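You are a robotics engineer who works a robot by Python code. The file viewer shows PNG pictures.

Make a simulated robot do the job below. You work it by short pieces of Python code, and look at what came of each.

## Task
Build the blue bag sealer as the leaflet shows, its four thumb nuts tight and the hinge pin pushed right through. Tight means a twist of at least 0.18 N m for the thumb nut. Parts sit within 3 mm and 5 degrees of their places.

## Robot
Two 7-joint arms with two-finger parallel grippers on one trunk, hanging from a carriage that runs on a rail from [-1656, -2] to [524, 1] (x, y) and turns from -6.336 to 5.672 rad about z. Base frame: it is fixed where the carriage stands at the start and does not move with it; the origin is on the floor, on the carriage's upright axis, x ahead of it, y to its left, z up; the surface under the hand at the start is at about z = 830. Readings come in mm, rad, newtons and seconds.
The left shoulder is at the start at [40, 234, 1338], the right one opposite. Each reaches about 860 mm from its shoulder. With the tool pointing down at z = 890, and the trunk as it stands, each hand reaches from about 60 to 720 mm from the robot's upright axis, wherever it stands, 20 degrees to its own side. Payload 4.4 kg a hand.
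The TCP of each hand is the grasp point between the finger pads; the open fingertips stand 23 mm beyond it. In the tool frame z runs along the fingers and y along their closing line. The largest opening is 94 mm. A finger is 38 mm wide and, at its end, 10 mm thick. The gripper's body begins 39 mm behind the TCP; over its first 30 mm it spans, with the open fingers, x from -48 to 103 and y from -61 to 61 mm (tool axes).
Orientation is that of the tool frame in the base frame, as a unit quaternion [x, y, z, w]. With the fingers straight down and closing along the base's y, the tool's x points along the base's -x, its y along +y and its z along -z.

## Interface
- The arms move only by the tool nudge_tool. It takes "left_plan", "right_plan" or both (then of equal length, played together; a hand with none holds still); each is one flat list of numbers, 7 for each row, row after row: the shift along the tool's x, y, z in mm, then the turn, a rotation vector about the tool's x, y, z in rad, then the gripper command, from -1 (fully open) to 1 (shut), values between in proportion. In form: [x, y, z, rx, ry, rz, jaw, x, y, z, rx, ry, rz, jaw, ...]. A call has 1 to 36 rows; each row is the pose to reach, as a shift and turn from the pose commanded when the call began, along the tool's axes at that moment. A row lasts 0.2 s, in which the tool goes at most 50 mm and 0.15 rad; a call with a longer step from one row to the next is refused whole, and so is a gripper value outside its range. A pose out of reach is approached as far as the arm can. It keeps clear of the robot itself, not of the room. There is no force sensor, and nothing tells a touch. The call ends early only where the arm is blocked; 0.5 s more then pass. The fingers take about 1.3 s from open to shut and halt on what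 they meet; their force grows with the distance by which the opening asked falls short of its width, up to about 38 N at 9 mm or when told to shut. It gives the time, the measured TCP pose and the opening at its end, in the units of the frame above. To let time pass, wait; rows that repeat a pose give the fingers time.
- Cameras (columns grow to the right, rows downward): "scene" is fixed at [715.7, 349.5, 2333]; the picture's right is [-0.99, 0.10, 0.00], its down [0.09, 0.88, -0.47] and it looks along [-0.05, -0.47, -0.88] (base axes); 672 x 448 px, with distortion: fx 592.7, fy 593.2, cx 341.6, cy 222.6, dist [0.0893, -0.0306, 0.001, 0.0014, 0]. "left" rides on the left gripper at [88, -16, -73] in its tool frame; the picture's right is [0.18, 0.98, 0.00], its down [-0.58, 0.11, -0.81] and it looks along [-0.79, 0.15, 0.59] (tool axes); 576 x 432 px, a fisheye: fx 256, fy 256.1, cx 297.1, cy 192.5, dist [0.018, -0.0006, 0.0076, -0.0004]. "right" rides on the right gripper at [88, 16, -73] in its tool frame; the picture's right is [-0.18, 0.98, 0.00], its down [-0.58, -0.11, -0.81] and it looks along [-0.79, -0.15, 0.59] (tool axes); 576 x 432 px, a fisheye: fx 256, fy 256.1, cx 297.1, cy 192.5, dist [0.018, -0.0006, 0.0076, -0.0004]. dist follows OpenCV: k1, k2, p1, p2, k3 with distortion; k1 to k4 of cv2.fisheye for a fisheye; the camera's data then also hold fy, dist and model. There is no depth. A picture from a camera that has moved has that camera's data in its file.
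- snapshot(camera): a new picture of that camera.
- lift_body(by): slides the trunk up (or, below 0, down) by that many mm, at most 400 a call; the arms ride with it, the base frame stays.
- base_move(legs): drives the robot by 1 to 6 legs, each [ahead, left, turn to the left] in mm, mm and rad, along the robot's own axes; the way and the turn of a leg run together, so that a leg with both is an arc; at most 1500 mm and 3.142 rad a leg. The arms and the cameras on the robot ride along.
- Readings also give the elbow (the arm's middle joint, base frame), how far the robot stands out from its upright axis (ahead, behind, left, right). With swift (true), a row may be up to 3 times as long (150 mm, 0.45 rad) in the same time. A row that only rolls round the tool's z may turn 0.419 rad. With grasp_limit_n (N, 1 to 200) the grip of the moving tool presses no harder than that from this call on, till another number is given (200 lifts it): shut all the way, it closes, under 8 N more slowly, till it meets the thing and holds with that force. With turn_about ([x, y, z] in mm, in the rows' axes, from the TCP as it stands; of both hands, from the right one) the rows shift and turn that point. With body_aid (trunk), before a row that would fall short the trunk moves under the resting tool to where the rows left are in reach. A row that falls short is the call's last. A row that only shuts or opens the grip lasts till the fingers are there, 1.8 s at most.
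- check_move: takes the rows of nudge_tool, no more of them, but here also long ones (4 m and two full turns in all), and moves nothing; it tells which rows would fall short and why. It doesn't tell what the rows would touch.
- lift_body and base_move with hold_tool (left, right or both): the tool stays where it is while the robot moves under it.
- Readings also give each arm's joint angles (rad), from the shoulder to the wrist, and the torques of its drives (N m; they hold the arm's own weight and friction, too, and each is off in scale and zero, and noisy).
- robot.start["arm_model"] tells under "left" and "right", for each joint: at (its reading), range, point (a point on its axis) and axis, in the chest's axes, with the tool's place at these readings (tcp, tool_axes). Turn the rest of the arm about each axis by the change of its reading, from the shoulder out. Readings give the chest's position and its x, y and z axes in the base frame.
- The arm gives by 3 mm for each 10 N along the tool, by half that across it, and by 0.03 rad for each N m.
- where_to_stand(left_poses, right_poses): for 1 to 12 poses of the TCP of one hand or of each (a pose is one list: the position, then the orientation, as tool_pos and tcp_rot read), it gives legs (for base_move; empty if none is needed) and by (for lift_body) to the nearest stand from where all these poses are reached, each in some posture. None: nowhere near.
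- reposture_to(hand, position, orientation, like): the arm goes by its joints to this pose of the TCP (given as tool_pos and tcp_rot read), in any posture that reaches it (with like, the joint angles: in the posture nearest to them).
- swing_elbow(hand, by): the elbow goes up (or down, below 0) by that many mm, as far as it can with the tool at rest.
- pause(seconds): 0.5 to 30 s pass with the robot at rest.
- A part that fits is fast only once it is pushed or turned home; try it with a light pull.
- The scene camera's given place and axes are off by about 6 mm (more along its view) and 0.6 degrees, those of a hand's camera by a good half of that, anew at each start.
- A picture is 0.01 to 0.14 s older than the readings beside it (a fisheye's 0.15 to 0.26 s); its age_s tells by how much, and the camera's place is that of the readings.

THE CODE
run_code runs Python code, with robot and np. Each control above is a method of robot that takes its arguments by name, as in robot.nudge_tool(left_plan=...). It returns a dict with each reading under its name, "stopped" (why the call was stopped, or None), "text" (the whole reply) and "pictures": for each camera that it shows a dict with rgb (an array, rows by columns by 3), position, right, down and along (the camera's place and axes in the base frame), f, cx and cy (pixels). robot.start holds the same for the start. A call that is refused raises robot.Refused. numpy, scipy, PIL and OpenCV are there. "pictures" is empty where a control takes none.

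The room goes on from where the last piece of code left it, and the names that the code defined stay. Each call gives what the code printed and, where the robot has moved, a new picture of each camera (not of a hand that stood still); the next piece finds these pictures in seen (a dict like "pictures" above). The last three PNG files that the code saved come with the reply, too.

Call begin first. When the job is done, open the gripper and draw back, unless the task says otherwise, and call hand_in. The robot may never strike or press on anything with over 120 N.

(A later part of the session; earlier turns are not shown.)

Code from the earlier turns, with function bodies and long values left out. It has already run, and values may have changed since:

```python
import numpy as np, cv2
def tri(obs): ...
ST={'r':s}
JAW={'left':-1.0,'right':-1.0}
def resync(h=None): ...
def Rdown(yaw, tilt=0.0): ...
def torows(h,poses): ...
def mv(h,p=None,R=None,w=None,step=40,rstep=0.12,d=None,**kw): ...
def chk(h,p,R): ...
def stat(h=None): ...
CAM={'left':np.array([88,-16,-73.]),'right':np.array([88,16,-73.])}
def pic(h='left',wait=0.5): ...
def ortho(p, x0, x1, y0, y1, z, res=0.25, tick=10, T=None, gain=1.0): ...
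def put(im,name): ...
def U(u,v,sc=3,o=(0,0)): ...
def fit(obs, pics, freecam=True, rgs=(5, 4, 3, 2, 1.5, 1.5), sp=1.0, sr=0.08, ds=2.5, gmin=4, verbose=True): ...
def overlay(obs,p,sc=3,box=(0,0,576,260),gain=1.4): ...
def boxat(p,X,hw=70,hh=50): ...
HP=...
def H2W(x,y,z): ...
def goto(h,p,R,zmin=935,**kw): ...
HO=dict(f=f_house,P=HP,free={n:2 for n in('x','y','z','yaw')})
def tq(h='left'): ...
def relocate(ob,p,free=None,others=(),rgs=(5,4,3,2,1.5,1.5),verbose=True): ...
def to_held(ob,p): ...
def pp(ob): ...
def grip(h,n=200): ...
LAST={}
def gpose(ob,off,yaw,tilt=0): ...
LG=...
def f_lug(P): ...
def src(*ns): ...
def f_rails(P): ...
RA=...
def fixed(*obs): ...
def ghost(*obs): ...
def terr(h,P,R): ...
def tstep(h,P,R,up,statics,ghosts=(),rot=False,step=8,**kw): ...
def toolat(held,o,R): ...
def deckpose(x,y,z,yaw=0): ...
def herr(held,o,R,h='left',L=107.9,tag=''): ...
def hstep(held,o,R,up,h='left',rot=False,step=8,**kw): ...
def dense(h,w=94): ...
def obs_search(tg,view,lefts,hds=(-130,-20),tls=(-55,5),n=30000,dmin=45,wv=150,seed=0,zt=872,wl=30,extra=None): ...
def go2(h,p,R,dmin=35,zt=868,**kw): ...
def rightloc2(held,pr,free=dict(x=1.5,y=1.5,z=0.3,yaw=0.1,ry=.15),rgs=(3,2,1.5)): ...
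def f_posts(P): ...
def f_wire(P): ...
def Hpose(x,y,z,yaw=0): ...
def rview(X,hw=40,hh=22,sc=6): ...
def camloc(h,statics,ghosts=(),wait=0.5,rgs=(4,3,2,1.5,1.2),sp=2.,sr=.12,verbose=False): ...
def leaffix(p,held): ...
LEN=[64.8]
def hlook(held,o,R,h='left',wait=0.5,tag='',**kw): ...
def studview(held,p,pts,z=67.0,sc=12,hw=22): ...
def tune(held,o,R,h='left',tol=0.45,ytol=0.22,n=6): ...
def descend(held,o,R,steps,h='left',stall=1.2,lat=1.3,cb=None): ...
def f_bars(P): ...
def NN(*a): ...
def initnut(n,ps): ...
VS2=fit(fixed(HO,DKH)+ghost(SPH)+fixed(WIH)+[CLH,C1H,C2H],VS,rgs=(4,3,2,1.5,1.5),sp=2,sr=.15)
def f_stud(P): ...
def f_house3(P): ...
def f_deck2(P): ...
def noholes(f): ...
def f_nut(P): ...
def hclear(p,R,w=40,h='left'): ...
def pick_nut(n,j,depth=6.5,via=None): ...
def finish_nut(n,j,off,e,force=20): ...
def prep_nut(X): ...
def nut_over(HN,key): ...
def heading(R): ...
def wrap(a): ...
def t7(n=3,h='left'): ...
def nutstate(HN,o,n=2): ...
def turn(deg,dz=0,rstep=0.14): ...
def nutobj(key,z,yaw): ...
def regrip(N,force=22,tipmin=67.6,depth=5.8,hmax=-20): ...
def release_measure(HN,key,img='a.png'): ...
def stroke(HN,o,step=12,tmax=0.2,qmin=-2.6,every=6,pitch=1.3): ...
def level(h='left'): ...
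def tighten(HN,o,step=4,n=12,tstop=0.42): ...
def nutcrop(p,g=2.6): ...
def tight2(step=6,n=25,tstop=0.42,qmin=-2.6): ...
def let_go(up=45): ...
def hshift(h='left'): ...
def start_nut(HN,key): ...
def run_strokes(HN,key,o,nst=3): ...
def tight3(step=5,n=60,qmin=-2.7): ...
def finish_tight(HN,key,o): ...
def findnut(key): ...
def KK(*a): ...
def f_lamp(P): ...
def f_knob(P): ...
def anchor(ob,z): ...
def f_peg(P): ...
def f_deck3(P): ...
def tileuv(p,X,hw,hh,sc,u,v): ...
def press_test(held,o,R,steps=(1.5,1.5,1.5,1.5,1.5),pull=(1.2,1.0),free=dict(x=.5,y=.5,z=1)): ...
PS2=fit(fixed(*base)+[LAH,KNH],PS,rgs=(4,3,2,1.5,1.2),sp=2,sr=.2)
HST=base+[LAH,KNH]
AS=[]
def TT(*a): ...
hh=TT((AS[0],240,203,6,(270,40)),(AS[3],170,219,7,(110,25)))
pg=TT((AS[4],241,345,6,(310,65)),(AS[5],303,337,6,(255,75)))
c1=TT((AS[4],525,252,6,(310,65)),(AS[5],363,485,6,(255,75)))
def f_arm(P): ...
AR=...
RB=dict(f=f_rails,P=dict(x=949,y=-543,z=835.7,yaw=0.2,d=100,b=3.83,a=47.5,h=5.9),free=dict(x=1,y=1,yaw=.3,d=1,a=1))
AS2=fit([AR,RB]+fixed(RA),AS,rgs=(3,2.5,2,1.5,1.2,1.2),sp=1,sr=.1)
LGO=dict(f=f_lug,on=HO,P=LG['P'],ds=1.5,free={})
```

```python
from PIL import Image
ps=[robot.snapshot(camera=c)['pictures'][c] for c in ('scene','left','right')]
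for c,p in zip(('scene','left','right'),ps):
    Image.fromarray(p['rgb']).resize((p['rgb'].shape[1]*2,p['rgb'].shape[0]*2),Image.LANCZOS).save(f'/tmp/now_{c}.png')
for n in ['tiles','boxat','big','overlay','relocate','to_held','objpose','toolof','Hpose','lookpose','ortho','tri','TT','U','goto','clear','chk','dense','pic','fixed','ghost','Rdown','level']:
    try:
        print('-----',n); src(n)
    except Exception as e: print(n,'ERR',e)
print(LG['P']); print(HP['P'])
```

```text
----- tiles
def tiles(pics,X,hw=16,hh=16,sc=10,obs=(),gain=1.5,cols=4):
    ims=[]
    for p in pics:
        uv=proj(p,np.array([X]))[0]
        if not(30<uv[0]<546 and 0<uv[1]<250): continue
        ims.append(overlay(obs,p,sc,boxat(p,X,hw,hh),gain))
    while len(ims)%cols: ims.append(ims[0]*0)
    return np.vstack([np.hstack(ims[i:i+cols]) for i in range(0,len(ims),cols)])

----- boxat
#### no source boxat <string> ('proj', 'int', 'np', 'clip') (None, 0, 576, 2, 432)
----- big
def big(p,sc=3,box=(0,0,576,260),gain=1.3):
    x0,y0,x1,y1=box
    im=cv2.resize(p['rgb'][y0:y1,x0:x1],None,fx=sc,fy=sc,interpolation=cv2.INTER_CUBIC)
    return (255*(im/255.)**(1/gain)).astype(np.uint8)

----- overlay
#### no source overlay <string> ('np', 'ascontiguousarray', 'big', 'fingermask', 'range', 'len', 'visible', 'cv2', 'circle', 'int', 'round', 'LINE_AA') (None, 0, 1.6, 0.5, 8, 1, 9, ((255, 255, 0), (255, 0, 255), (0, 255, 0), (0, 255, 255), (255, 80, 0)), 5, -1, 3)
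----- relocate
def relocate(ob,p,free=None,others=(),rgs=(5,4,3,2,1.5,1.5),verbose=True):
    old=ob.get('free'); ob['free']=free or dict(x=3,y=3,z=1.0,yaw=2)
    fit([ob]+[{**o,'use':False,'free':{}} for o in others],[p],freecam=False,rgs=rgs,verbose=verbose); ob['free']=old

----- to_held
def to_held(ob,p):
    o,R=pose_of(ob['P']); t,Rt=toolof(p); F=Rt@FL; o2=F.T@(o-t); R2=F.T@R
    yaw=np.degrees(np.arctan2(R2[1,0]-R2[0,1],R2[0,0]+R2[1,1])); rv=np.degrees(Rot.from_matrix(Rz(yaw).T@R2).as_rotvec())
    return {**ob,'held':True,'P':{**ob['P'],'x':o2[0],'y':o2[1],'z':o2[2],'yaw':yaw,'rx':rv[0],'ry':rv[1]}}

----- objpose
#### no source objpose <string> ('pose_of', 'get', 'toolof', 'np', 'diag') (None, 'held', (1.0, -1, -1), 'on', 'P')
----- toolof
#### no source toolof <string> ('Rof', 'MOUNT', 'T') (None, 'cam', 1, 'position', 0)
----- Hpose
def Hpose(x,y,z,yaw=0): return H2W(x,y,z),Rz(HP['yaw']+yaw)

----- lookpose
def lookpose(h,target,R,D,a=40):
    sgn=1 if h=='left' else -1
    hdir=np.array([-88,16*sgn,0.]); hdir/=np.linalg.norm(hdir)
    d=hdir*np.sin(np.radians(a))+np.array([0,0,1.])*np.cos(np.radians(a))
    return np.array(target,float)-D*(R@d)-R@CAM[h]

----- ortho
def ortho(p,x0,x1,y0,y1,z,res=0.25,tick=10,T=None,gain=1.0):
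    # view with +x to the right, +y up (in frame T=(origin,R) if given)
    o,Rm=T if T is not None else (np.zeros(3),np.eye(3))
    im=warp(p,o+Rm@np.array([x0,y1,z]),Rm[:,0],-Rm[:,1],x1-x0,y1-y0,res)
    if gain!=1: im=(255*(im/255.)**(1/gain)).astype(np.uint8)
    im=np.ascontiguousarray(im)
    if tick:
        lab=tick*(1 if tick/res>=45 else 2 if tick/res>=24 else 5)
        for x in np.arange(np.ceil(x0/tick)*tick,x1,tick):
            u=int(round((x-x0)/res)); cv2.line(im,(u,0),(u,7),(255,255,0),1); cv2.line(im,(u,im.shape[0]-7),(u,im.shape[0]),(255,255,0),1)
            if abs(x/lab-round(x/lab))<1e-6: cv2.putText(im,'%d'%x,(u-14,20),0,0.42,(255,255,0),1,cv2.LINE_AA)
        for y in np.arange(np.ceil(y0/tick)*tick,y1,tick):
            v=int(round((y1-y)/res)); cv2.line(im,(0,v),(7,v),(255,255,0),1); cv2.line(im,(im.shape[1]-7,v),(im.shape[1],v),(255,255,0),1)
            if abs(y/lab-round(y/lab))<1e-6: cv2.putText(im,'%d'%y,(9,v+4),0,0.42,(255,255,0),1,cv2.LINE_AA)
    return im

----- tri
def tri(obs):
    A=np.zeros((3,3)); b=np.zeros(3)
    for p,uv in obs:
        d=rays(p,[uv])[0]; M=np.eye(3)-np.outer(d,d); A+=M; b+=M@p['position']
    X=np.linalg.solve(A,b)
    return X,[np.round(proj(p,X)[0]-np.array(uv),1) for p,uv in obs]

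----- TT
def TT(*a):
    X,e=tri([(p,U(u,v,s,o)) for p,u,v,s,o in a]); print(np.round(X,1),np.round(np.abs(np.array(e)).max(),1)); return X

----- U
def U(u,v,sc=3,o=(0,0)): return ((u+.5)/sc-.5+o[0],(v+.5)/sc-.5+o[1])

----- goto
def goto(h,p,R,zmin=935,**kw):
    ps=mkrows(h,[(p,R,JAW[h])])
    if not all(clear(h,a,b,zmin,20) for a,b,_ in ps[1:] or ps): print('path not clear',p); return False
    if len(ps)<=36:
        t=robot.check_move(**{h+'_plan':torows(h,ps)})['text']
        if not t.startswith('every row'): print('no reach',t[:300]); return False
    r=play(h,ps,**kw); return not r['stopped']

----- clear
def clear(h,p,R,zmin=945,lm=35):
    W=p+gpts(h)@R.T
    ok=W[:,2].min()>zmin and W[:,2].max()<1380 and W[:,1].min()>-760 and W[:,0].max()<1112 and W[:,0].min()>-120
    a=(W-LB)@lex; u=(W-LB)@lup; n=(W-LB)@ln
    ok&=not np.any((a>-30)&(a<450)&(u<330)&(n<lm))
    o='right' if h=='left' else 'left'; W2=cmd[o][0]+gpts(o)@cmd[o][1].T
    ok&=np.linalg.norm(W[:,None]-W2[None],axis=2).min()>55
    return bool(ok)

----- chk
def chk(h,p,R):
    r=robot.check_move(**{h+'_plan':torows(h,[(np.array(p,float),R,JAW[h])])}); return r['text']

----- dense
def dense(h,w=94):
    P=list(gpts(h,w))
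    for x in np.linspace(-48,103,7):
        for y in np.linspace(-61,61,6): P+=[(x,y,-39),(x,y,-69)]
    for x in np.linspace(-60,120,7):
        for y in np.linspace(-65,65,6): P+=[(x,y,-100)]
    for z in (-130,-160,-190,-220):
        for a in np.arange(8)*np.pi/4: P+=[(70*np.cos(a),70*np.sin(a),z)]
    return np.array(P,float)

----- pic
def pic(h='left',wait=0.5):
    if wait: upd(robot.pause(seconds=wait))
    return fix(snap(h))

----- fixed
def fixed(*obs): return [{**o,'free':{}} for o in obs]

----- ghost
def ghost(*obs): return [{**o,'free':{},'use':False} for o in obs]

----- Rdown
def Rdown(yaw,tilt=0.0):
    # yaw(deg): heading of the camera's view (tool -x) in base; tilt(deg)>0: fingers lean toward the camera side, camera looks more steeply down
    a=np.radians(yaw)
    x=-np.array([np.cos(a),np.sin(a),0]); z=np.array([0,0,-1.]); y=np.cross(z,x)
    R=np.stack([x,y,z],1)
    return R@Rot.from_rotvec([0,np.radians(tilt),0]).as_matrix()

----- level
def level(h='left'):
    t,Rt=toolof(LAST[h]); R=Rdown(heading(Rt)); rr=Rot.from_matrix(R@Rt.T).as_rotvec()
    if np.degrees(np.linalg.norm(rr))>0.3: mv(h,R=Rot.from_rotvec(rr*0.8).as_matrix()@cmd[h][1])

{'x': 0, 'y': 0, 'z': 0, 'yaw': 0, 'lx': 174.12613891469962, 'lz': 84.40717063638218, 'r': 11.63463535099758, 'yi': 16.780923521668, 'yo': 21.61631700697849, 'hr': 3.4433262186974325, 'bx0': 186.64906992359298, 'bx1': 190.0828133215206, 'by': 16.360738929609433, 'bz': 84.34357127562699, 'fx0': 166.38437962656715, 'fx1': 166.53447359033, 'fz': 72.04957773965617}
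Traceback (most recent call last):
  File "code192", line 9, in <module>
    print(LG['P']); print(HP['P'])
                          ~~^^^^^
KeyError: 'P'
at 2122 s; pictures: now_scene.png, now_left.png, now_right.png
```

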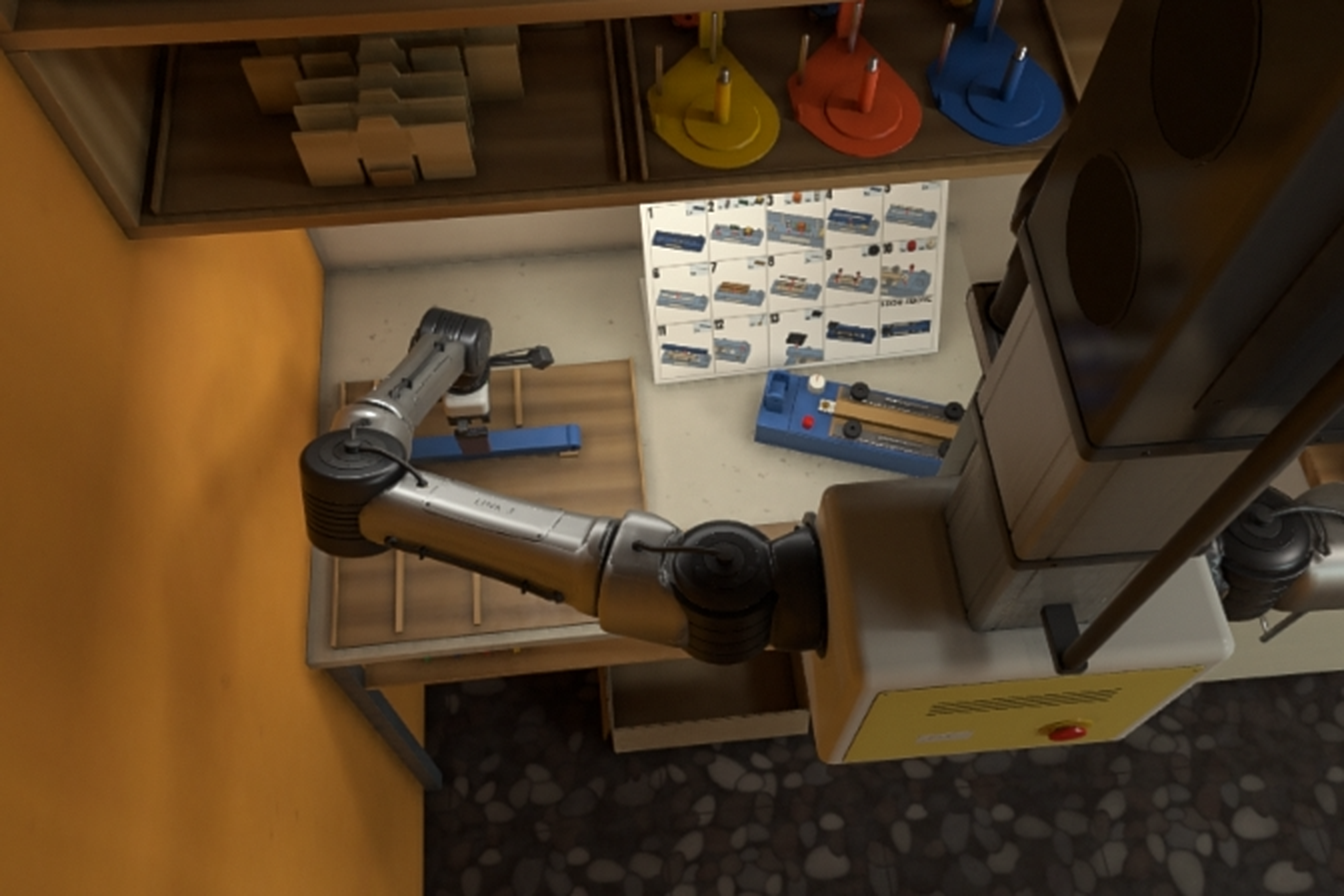

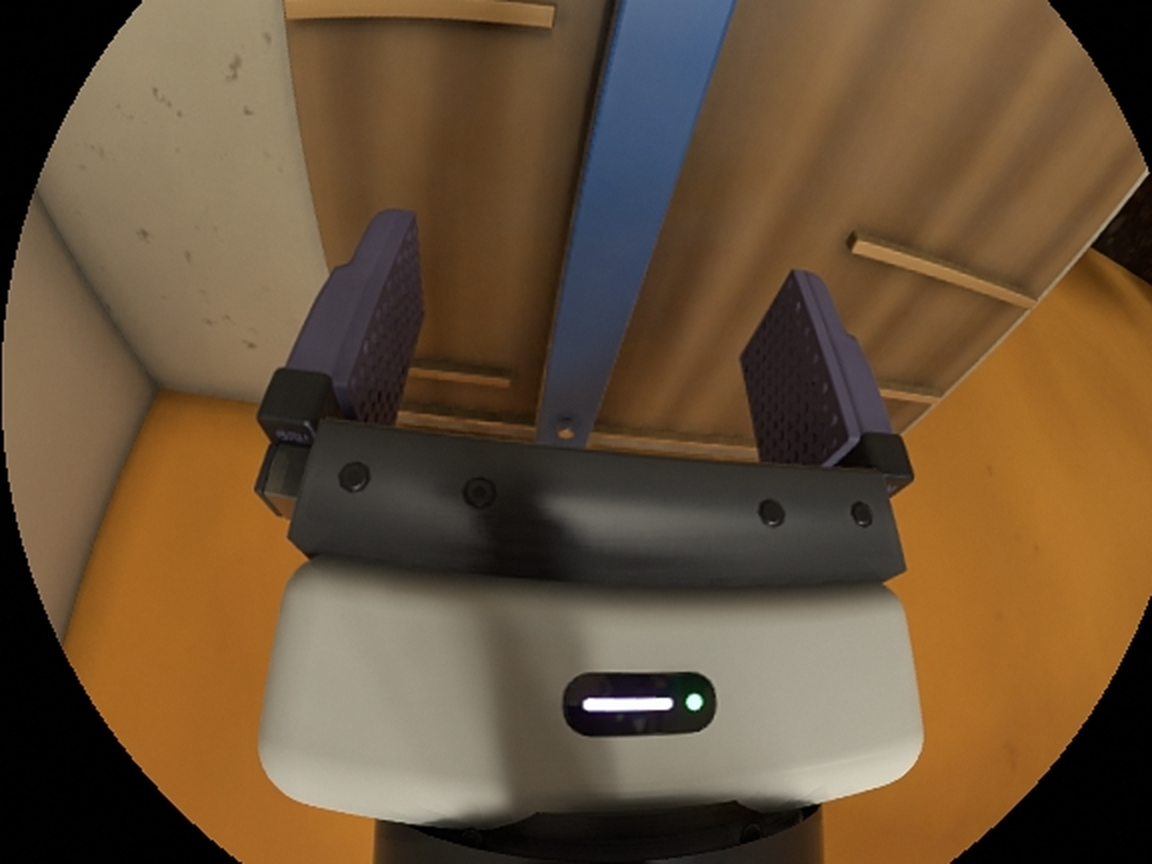

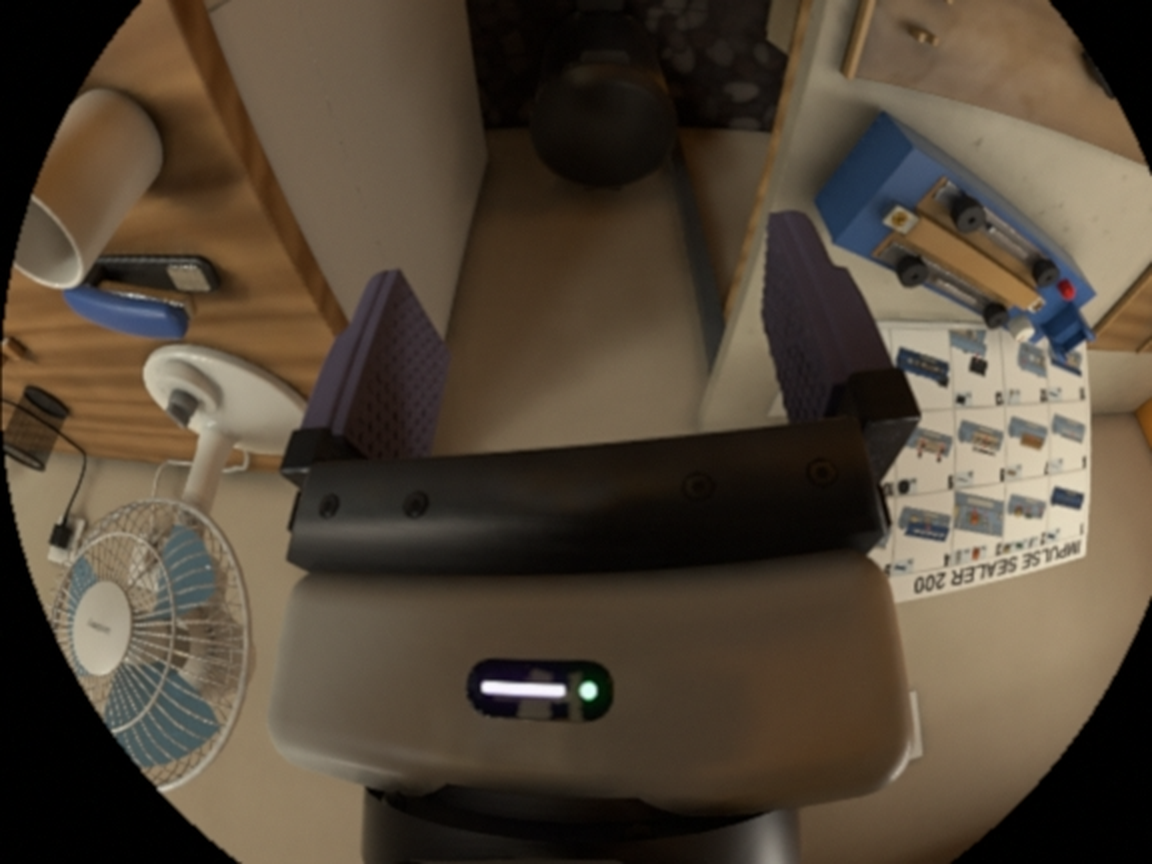

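```python
print(RA['P'],RB['P'],HP)
AR['tilted']=True
GP,GR=gpose(AR,(-152,0,16),-180); print(GP,heading(GR))
r=mv('left',GP+np.array([0,0,55]),GR,w=60,step=20)
camloc('left',[RA,RB,AR],verbose=True); terr('left',GP,GR)
Image.fromarray(overlay([RA,RB,AR],LAST['left'],2.5,(0,0,576,260),1.3)).save('/tmp/a.png')
```

```text
{'x': 964.8745307439378, 'y': -276.72699693730925, 'z': 835.7, 'yaw': 0.22227406878614844, 'd': 49.89799472361464, 'b': 3.828506160167674, 'a': 72.12125295420002, 'h': 5.908599062887693} {'x': 950.5636234155197, 'y': -542.0632591182247, 'z': 835.7, 'yaw': 0.1635618360905869, 'd': 100.03821213313662, 'b': 3.83, 'a': 47.40765035997539, 'h': 5.9} {'x': 320.68, 'y': -419.84, 'z': 833.92, 'yaw': -19.169999999999998, 'rx': 0, 'ry': 0, 'x0': -129.3575583940941, 'xb': 150.0458375747433, 'x1': 194.0283079294977, 'w': 45.72034158821305, 'tw': 2.868464334519111, 'h': 47.172751926400345, 'hb': 50.43382834071558, 'fl': 3.8985618794518713, 'zb': 0, 'sx': 64.67801839917817, 'sy': 30.478154609204932, 'sr': 2.246625548703914, 'sh': 66.63547203119325, 'rx0': 21.8, 'ry0': -17.05, 'rw': 11.1, 'rd': 9.2, 'rh': 7.7, 'fx': -25.09, 'fy': -17.02, 'fr': 7.9, 'lx': 176, 'fh': 9.6, 'mx': -97.4957444887867, 'my': -0.13405508499550664, 'ma': 6.466476284779059, 'mb': 14.746296875272984, 'mz': 10.6048342347195, 'px': 9.779686180944214, 'py': 17.864569046750233, 'pa': 30.810719761811022, 'pb': 2.885741922607909, 'pz': 11.727795015569066, 'tx': 107.35162164593294, 'ty': -0.013770539176876503, 'ta': 28.75799703144856, 'tb': 24.75433662037303, 'tz': 12.270483377601611, 'pt': 2.85249610563458, 'fo': 1.6824181507412448}
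[ 927.59 -460.3   869.25] 0.15292679119657193
fit n=479 med=0.16 
tool err (x,y,up) [-1.21 -1.25 54.13] rot [ 0.11 -0.15  0.45] vis-meas [ 0.08 -0.35 -1.63] meas-cmd [1.21 1.6  0.75]
at 2123 s; pictures: scene, left, a.png
```

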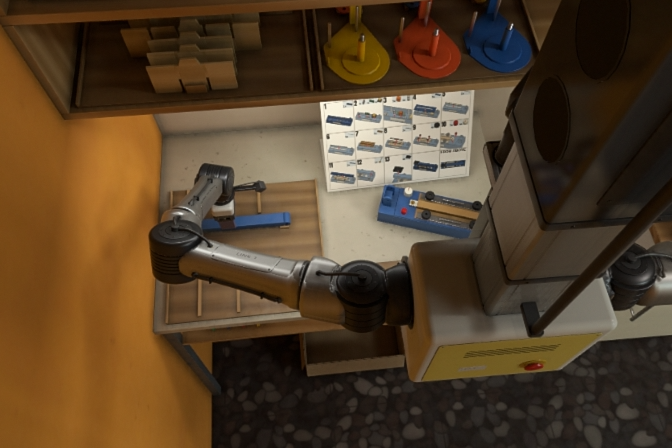

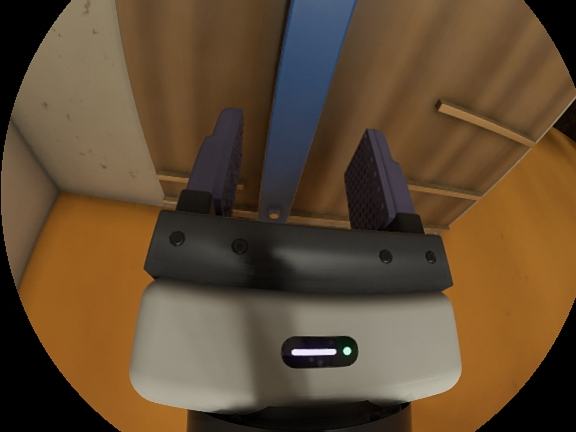

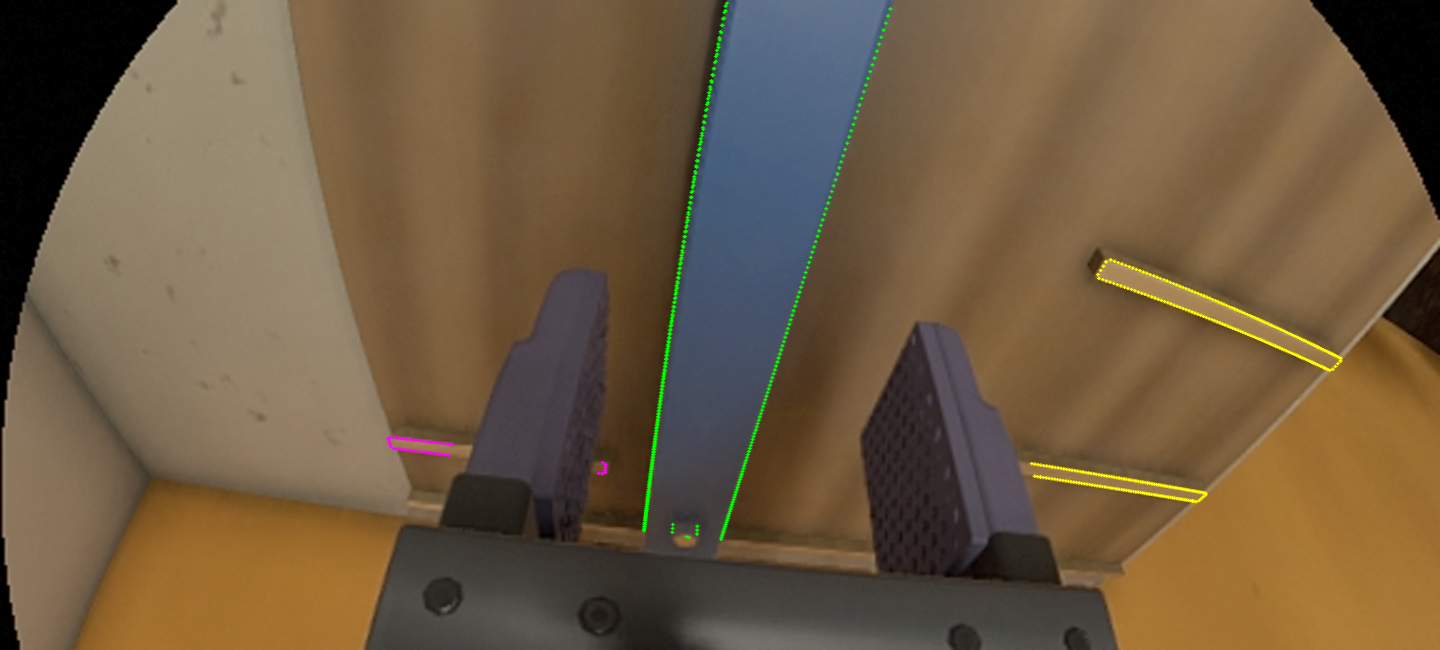

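```python
e=tstep('left',GP,GR,30,[RA,RB,AR],rot=True)
e=tstep('left',GP,GR,12,[RA,RB,AR])
e=tstep('left',GP,GR,0,[RA,RB,AR])
Image.fromarray(overlay([RA,RB,AR],LAST['left'],2.5,(0,0,576,260),1.3)).save('/tmp/a.png')
```

```text
tool err (x,y,up) [ 0.41  1.13 29.5 ] rot [ 0.12 -0.15 -0.11] vis-meas [ 0.33 -0.03 -2.35] meas-cmd [0.56 0.15 0.98]
tool err (x,y,up) [ 0.16  0.25 12.8 ] rot [ 0.2  -0.08 -0.19] vis-meas [ 0.75 -0.75 -2.25] meas-cmd [-0.02  0.62  1.69]
tool err (x,y,up) [ 0.28  0.14 -1.43] rot [ 0.15 -0.09 -0.2 ] vis-meas [ 0.61  0.56 -1.68] meas-cmd [-0.16 -0.84 -0.31]
at 2128 s; pictures: scene, left, a.png
```

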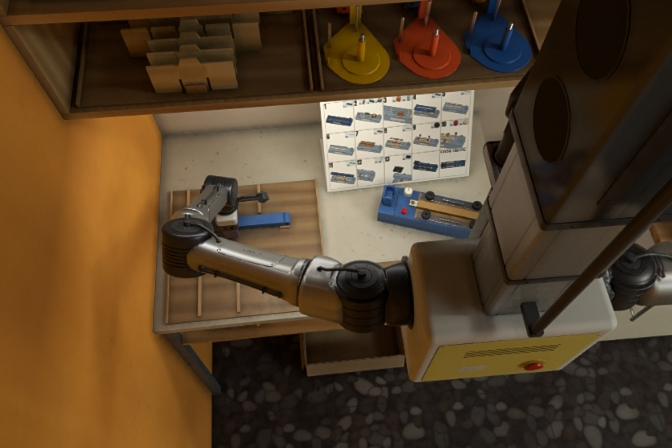

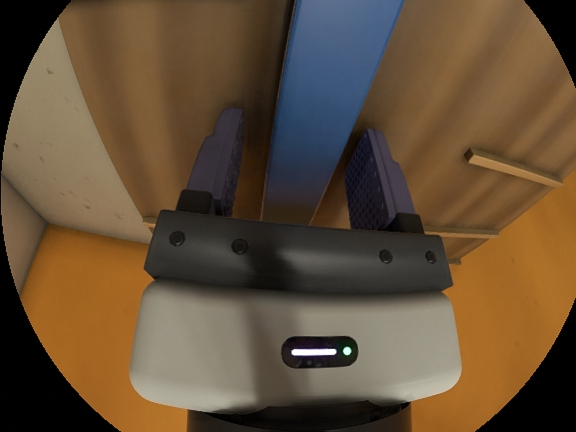

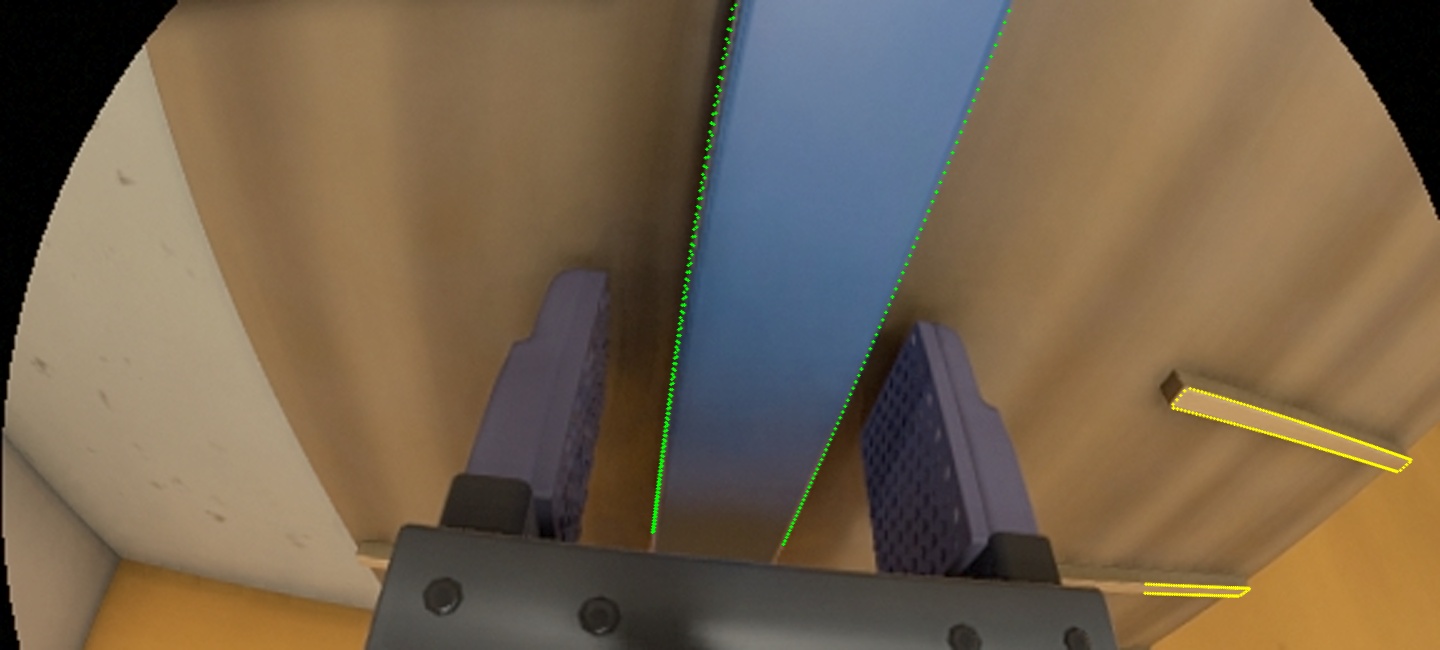

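```python
pre=LAST['left']; tq0=tq()
mv('left',w=38); grip('left',200)
camloc('left',[RA,RB],[AR],verbose=True); terr('left',GP,GR)
camloc('left',[RA,RB,AR],verbose=True); terr('left',GP,GR)
ARh=to_held(AR,LAST['left']); print(pp(ARh))
print(tq0,tq())
Image.fromarray(overlay([RA,RB,AR],LAST['left'],2.5,(0,0,576,260),1.3)).save('/tmp/a.png')
```

```text
width 31.8
fit n=176 med=0.07 
tool err (x,y,up) [ 0.62  0.1  -0.43] rot [ 0.06 -0.01 -0.19] vis-meas [ 0.26  0.4  -0.68] meas-cmd [-0.16 -0.64 -0.31]
fit n=236 med=0.11 
tool err (x,y,up) [ 0.42 -0.24 -0.92] rot [ 0.09 -0.08 -0.23] vis-meas [ 0.47  0.74 -1.18] meas-cmd [-0.16 -0.64 -0.31]
{'x': 151.6, 'y': 0.86, 'z': -14.86, 'yaw': 0.23, 'rx': 0.09, 'ry': -0.08}
[16.99  6.25  7.67  0.15 -0.07  0.06  0.05] [17.46  5.77  7.24  0.6  -0.33  0.12  0.16]
at 2131 s; pictures: scene, left, a.png
```

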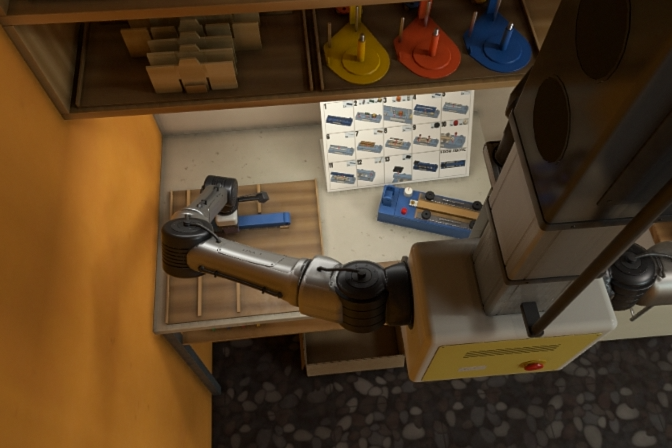

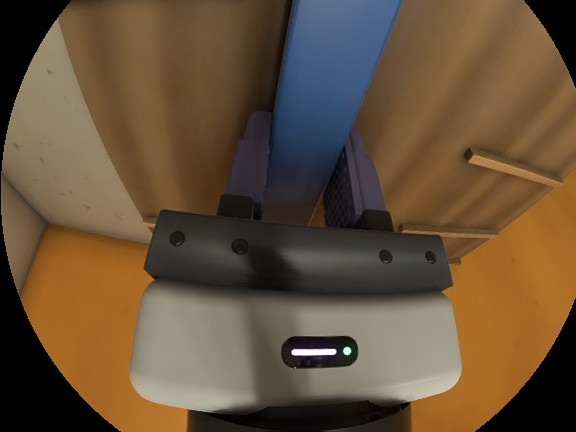

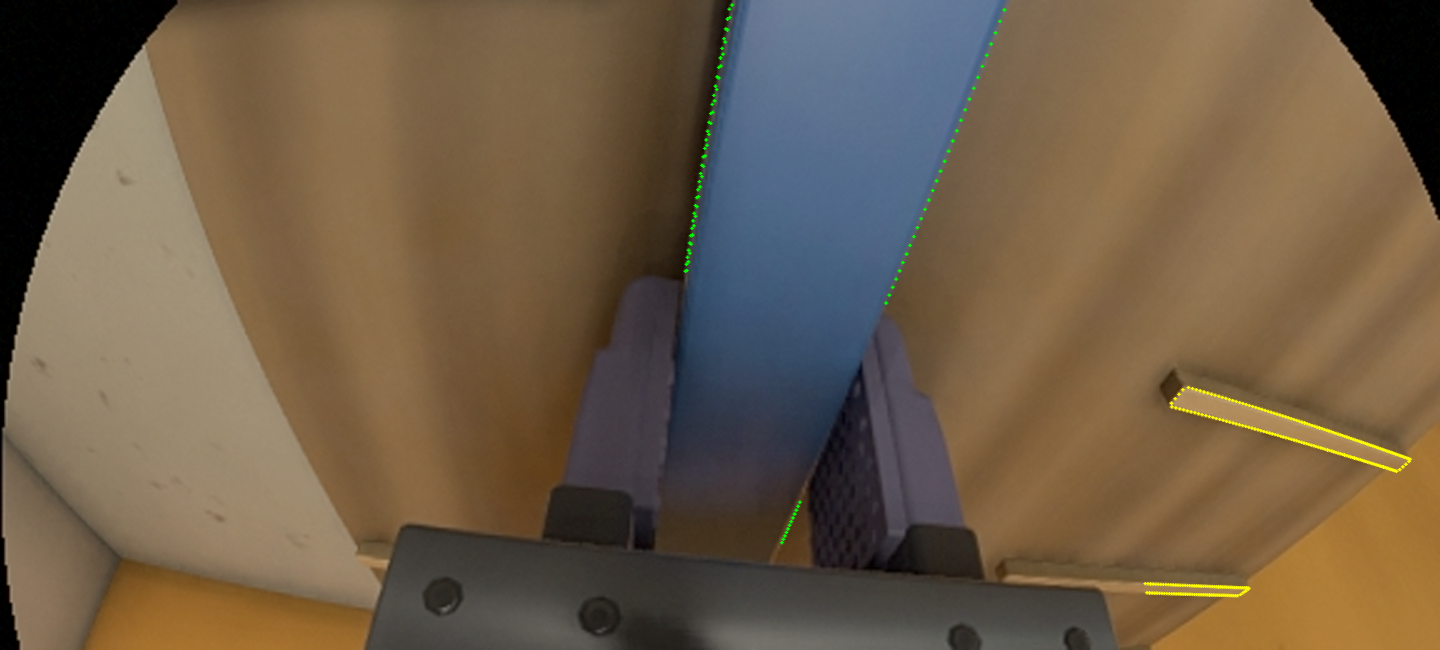

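```python
mv('left',d=[0,0,12],step=4); p=pic('left')
X=dict(ARh,P=dict(ARh['P'])); relocate(X,p,dict(y=.7,z=.7,yaw=.4,ry=.5),rgs=(3,2,1.5,1.2)); print(pp(X),tq())
mv('left',d=[0,0,90],step=15); p=pic('left',1.0)
X=dict(ARh,P=dict(ARh['P'])); relocate(X,p,dict(y=.7,z=.7,yaw=.4,ry=.5),rgs=(3,2,1.5,1.2)); print(pp(X),tq())
Image.fromarray(overlay([X],p,2.5,(0,0,576,260),1.3)).save('/tmp/a.png'); stat('left')
```

```text
fit n=60 med=0.20 y=1.09(0.22) z=-14.88(0.48) yaw=0.31(0.12) ry=0.05(0.27)
{'x': 151.6, 'y': 1.09, 'z': -14.88, 'yaw': 0.31, 'rx': 0.09, 'ry': 0.05} [17.36  5.02  8.71  0.08 -0.02 -0.05 -0.08]
fit n=61 med=0.21 y=0.72(0.21) z=-14.66(0.47) yaw=0.10(0.12) ry=-0.27(0.27)
{'x': 151.6, 'y': 0.72, 'z': -14.66, 'yaw': 0.1, 'rx': 0.09, 'ry': -0.27} [16.63  2.98 10.09  1.04 -0.2  -0.04 -0.02]
left p [ 928.  -460.9  973.7] dp [ 1.14 -0.74  1.89] drot(deg,base) [ 0.23 -0.13  0.29] w 31.8 q [1.41, 1.3, -1.86, 1.56, 1.53, -1.12, 1.86] elb [982.4, -172.7, 1274.6]
at 2135 s; pictures: scene, left, a.png
```

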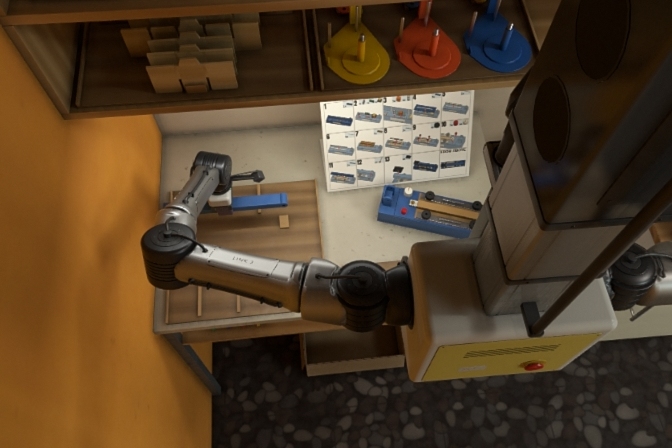

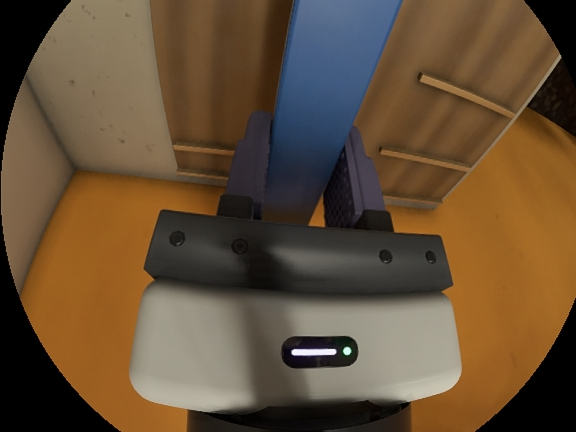

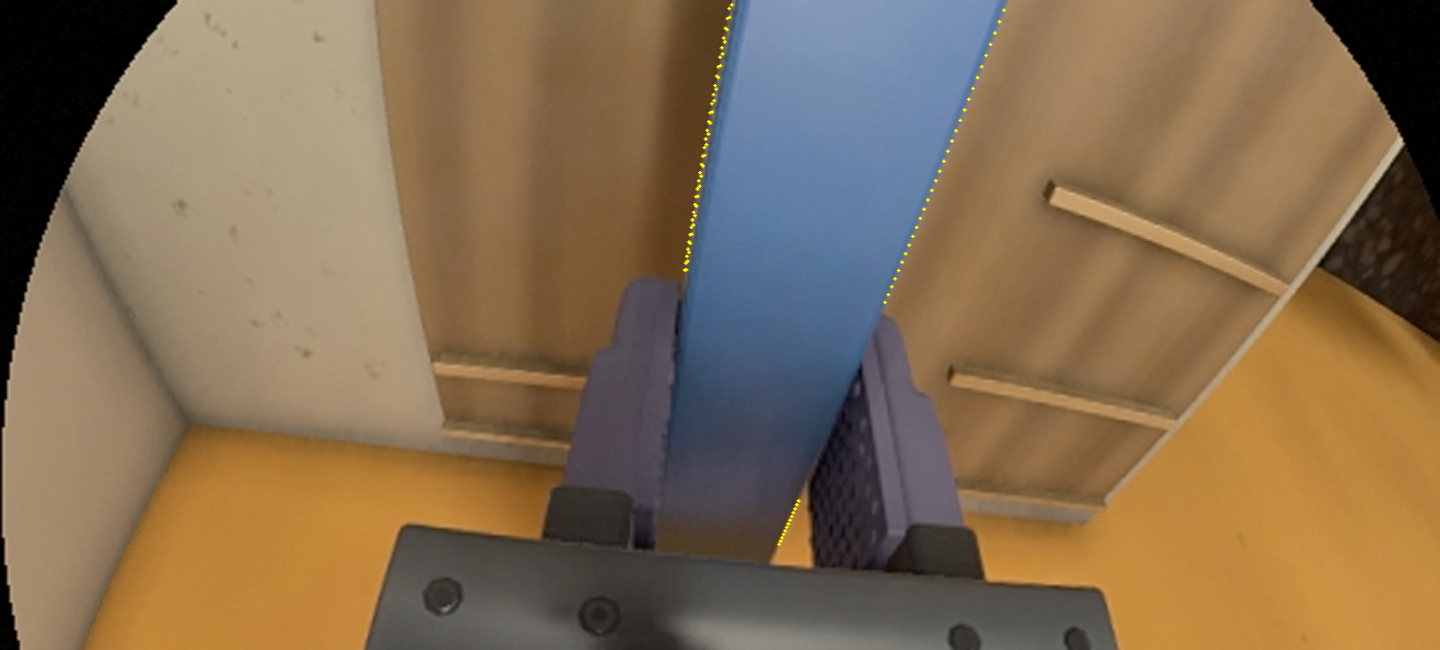

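```python
ARh['P'].update(y=0.85,yaw=0.2,ry=-0.1,z=-14.8,x=151.5)
AO,ARt=Hpose(174.13,0,84.4,0)
Pp,Rp=toolat(ARh,AO,ARt); print(Pp,heading(Rp))
assert goto('left',(780,-400,1000),Rdown(-20))
assert goto('left',(760,-400,1000),Rdown(-110))
assert goto('left',(700,-400,1000),Rdown(-199))
stat('left')
print(chk('left',Pp+np.array([0,0,65]),Rp))
```

```text
[ 341.98 -427.56  933.38] 160.62991864112814
left p [ 699.5 -398.9  999.4] dp [-0.5  1.1 -0.6] drot(deg,base) [-0.    0.    0.36] w 31.8 q [1.6, 1.1, -2.07, 2.14, 1.31, -1.17, -0.8] elb [950.8, -241.4, 1294.2]
every row is in reach
at 2143 s; pictures: scene, left
```

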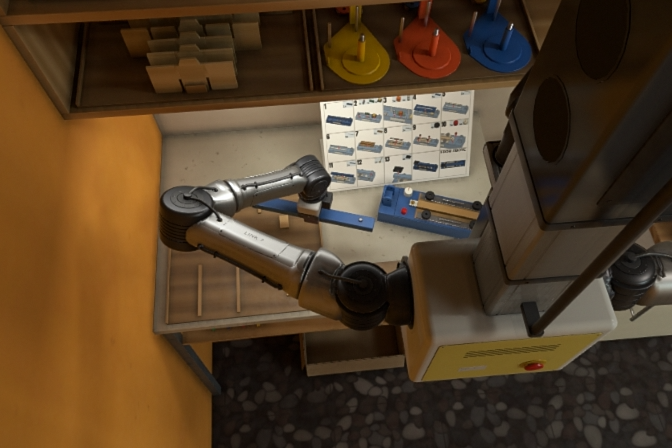

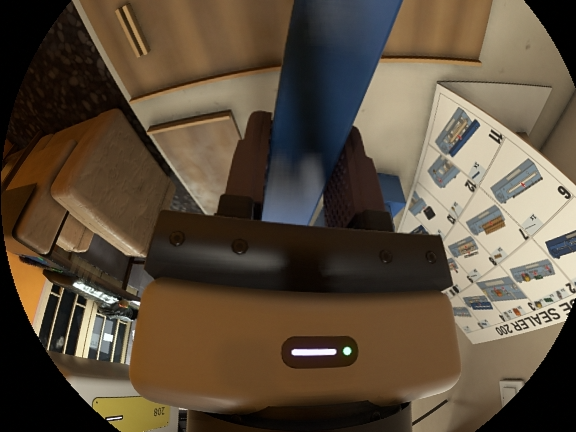

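```python
assert goto('left',Pp+np.array([0,0,65]),Rp)
resync('left'); LEN[0]=150
e,rr=hlook(ARh,AO,ARt,verbose=True)
Image.fromarray(overlay(HST+[LGO,ARh],LAST['left'],2.5,(0,0,576,260),1.5)).save('/tmp/a.png'); stat('left')
```

```text
fit n=120 med=0.32 
 pos [ 0.08 -0.79 61.31] rot [-0.22 -0.3   0.03] y at -/+ end [-0.86 -0.72] vis-cmd [-0.98 -2.02  0.6 ] w 31.8
left p [ 342.9 -426.3  993.2] dp [ 0.2  0.  -0.1] drot(deg,base) [0. 0. 0.] w 31.8 q [1.45, 0.15, -1.86, 1.73, 1.39, -1.29, -0.28] elb [654.4, -412.5, 1253.1]
at 2146 s; pictures: scene, left, a.png
```

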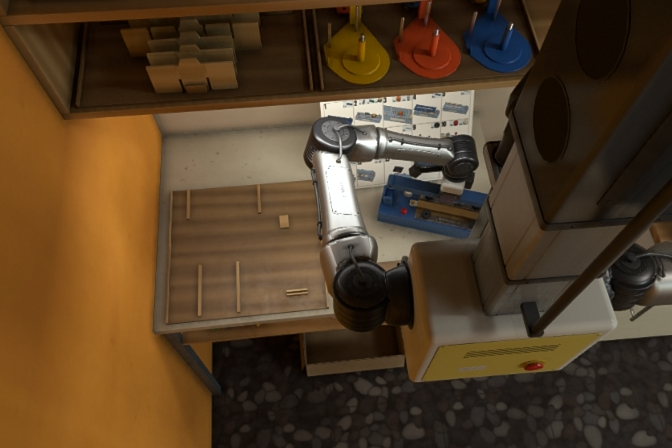

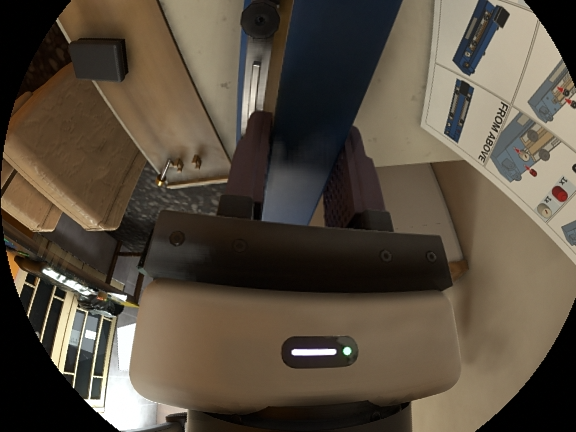

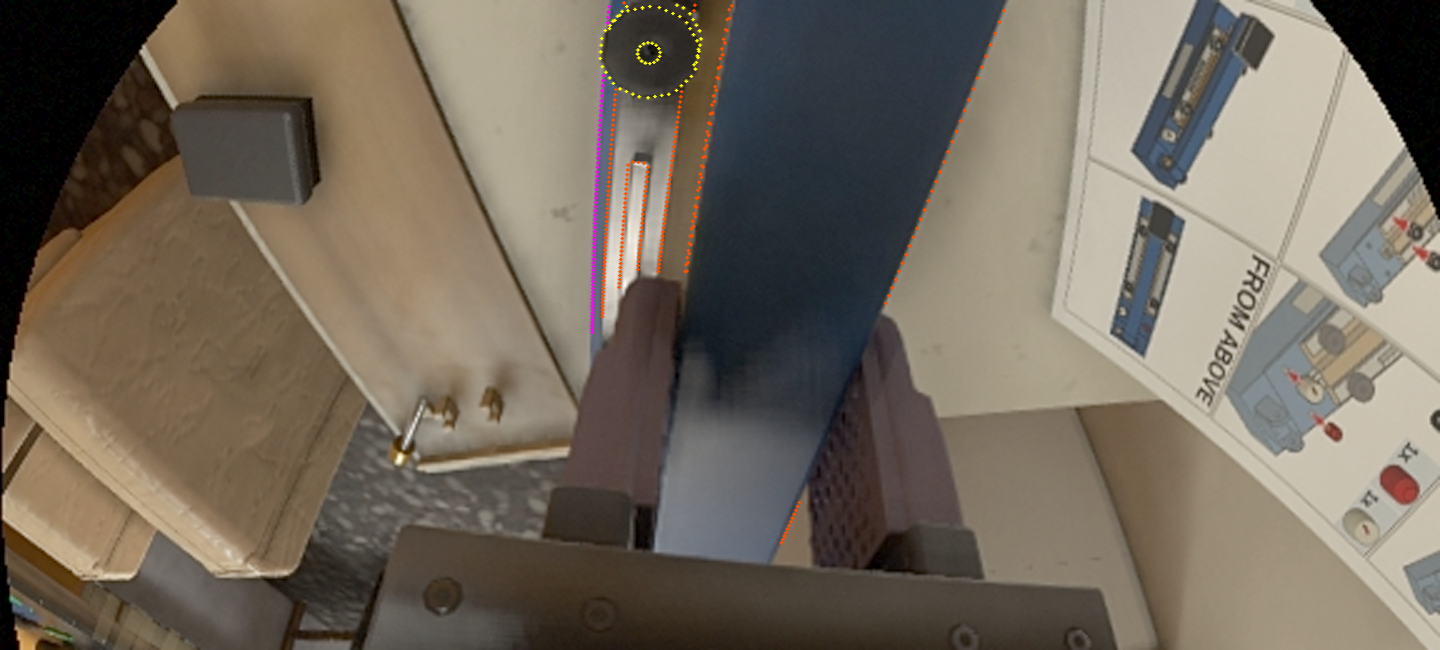

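```python
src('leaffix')
e,rr=hstep(ARh,AO,ARt,30,rot=True)
q=LAST['left']
p=pic('left'); LAST['left']=leaffix(p,ARh); herr(ARh,AO,ARt,L=150,tag='leaf')
LAST['left']=p; herr(ARh,AO,ARt,L=150,tag='raw')
LAST['left']=q
Image.fromarray(overlay(HST+[LGO,ARh],LAST['left'],4,(200,0,450,200),1.5)).save('/tmp/a.png')
```

```text
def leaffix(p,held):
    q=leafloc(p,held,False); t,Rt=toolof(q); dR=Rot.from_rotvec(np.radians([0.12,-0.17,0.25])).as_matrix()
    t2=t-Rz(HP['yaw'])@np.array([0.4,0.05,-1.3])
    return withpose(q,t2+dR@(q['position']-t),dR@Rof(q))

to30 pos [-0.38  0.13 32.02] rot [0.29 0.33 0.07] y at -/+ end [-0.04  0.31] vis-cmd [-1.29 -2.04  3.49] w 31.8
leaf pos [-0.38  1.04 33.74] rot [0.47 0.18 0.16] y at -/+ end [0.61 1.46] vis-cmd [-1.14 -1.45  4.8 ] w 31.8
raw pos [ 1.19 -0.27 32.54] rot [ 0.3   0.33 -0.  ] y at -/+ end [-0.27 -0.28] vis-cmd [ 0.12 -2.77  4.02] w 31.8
at 2149 s; pictures: scene, left, a.png
```

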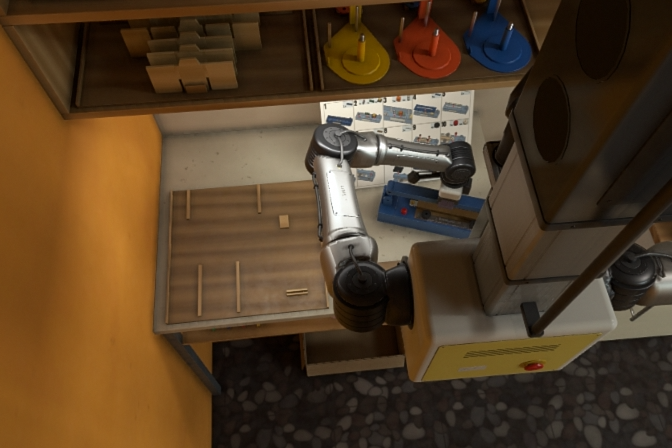

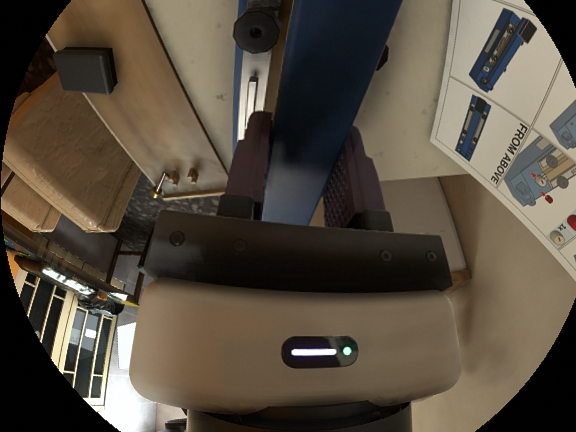

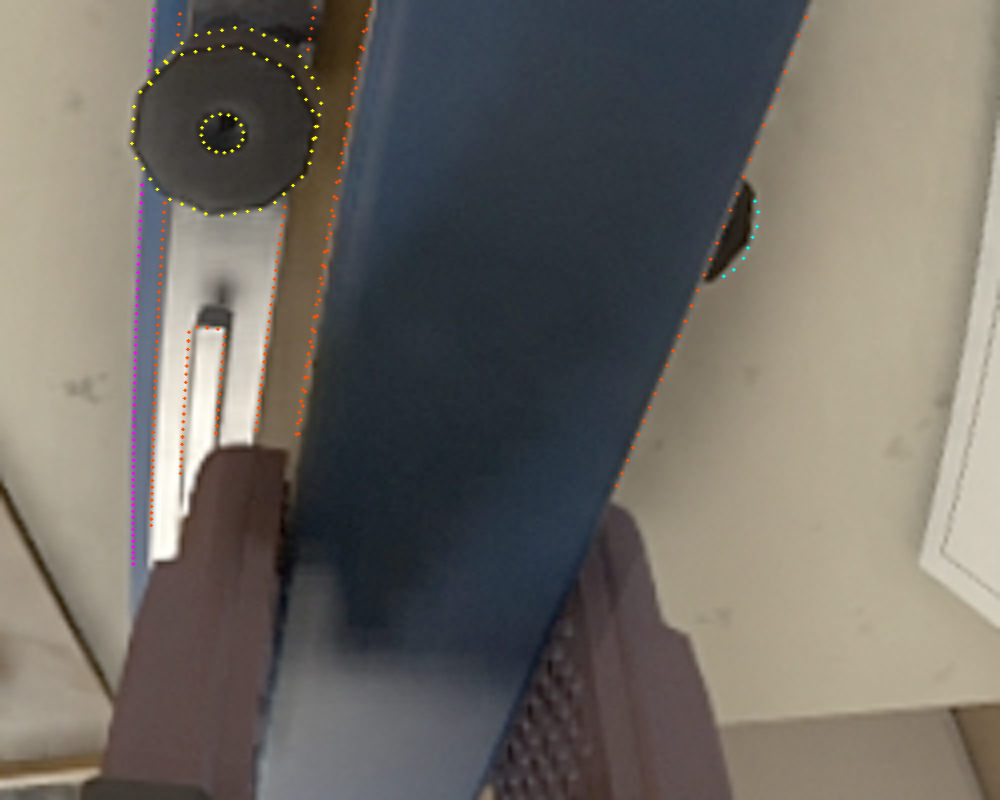

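```python
print(CAM, ST['r'].keys())
def axispose(D,t=45,dz=0,dx=0,hd=None,h='right'):
    R=Rdown(HP['yaw']-90 if hd is None else hd,-t); c=H2W(174.13+dx,21.6+D,84.4+dz); return c-R@CAM[h],R
for D,t in ((170,45),(170,40),(190,40),(170,55)):
    P,R=axispose(D,t); print(D,t,P,robot.check_move(right_plan=torows('right',[(np.array([150,-270,1000.]),Rdown(-100,-30),JAW['right']),(np.array([400,-280,970.]),Rdown(-109,-t),JAW['right']),(P,R,JAW['right'])]))['text'][:400])
stat('right')
```

```text
{'left': array([ 88., -16., -73.]), 'right': array([ 88.,  16., -73.])} dict_keys(['stopped', 'text', 'time_s', 'left_tool_pos', 'left_tcp_rot', 'left_width', 'left_joint angles', 'left_joint torques', 'left_elbow', 'right_tool_pos', 'right_tcp_rot', 'right_width', 'right_joint angles', 'right_joint torques', 'right_elbow', 'trunk travel left (down, up)', 'robot x, y, heading', 'stands out', 'chest position', 'chest axes', 'pictures'])
170 45 [ 495.57 -398.32  928.93] right hand would fall short: row 1, 2, 3 (row 1: joint 4 at its end (1 is at the shoulder); short by 134.0 mm and 0.489 rad; another posture of the arm reaches the last pose; with body_aid the robot looks for a place from which the rows are in reach)
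170 40 [ 495.41 -398.79  918.96] right hand would fall short: row 1, 2, 3 (row 1: joint 4 at its end (1 is at the shoulder); short by 134.0 mm and 0.489 rad; another posture of the arm reaches the last pose; with body_aid the robot looks for a place from which the rows are in reach)
190 40 [ 501.98 -379.89  918.96] right hand would fall short: row 1, 2, 3 (row 1: joint 4 at its end (1 is at the shoulder); short by 134.0 mm and 0.489 rad; another posture of the arm reaches the last pose; with body_aid the robot looks for a place from which the rows are in reach)
170 55 [ 496.75 -394.95  948.53] right hand would fall short: row 1, 2, 3 (row 1: joint 4 at its end (1 is at the shoulder); short by 134.0 mm and 0.489 rad; another posture of the arm reaches the last pose; with body_aid the robot looks for a place from which the rows are in reach)
right p [  11.2 -296.5 1074.4] dp [ 1.2 -1.5 -0.6] drot(deg,base) [-0.15 -0.31  0.56] w 93.6 q [1.45, 1.59, -1.72, 2.44, -1.81, 1.35, -2.46] elb [-215.8, -55.6, 1300.2]
at 2149 s; pictures: scene
```

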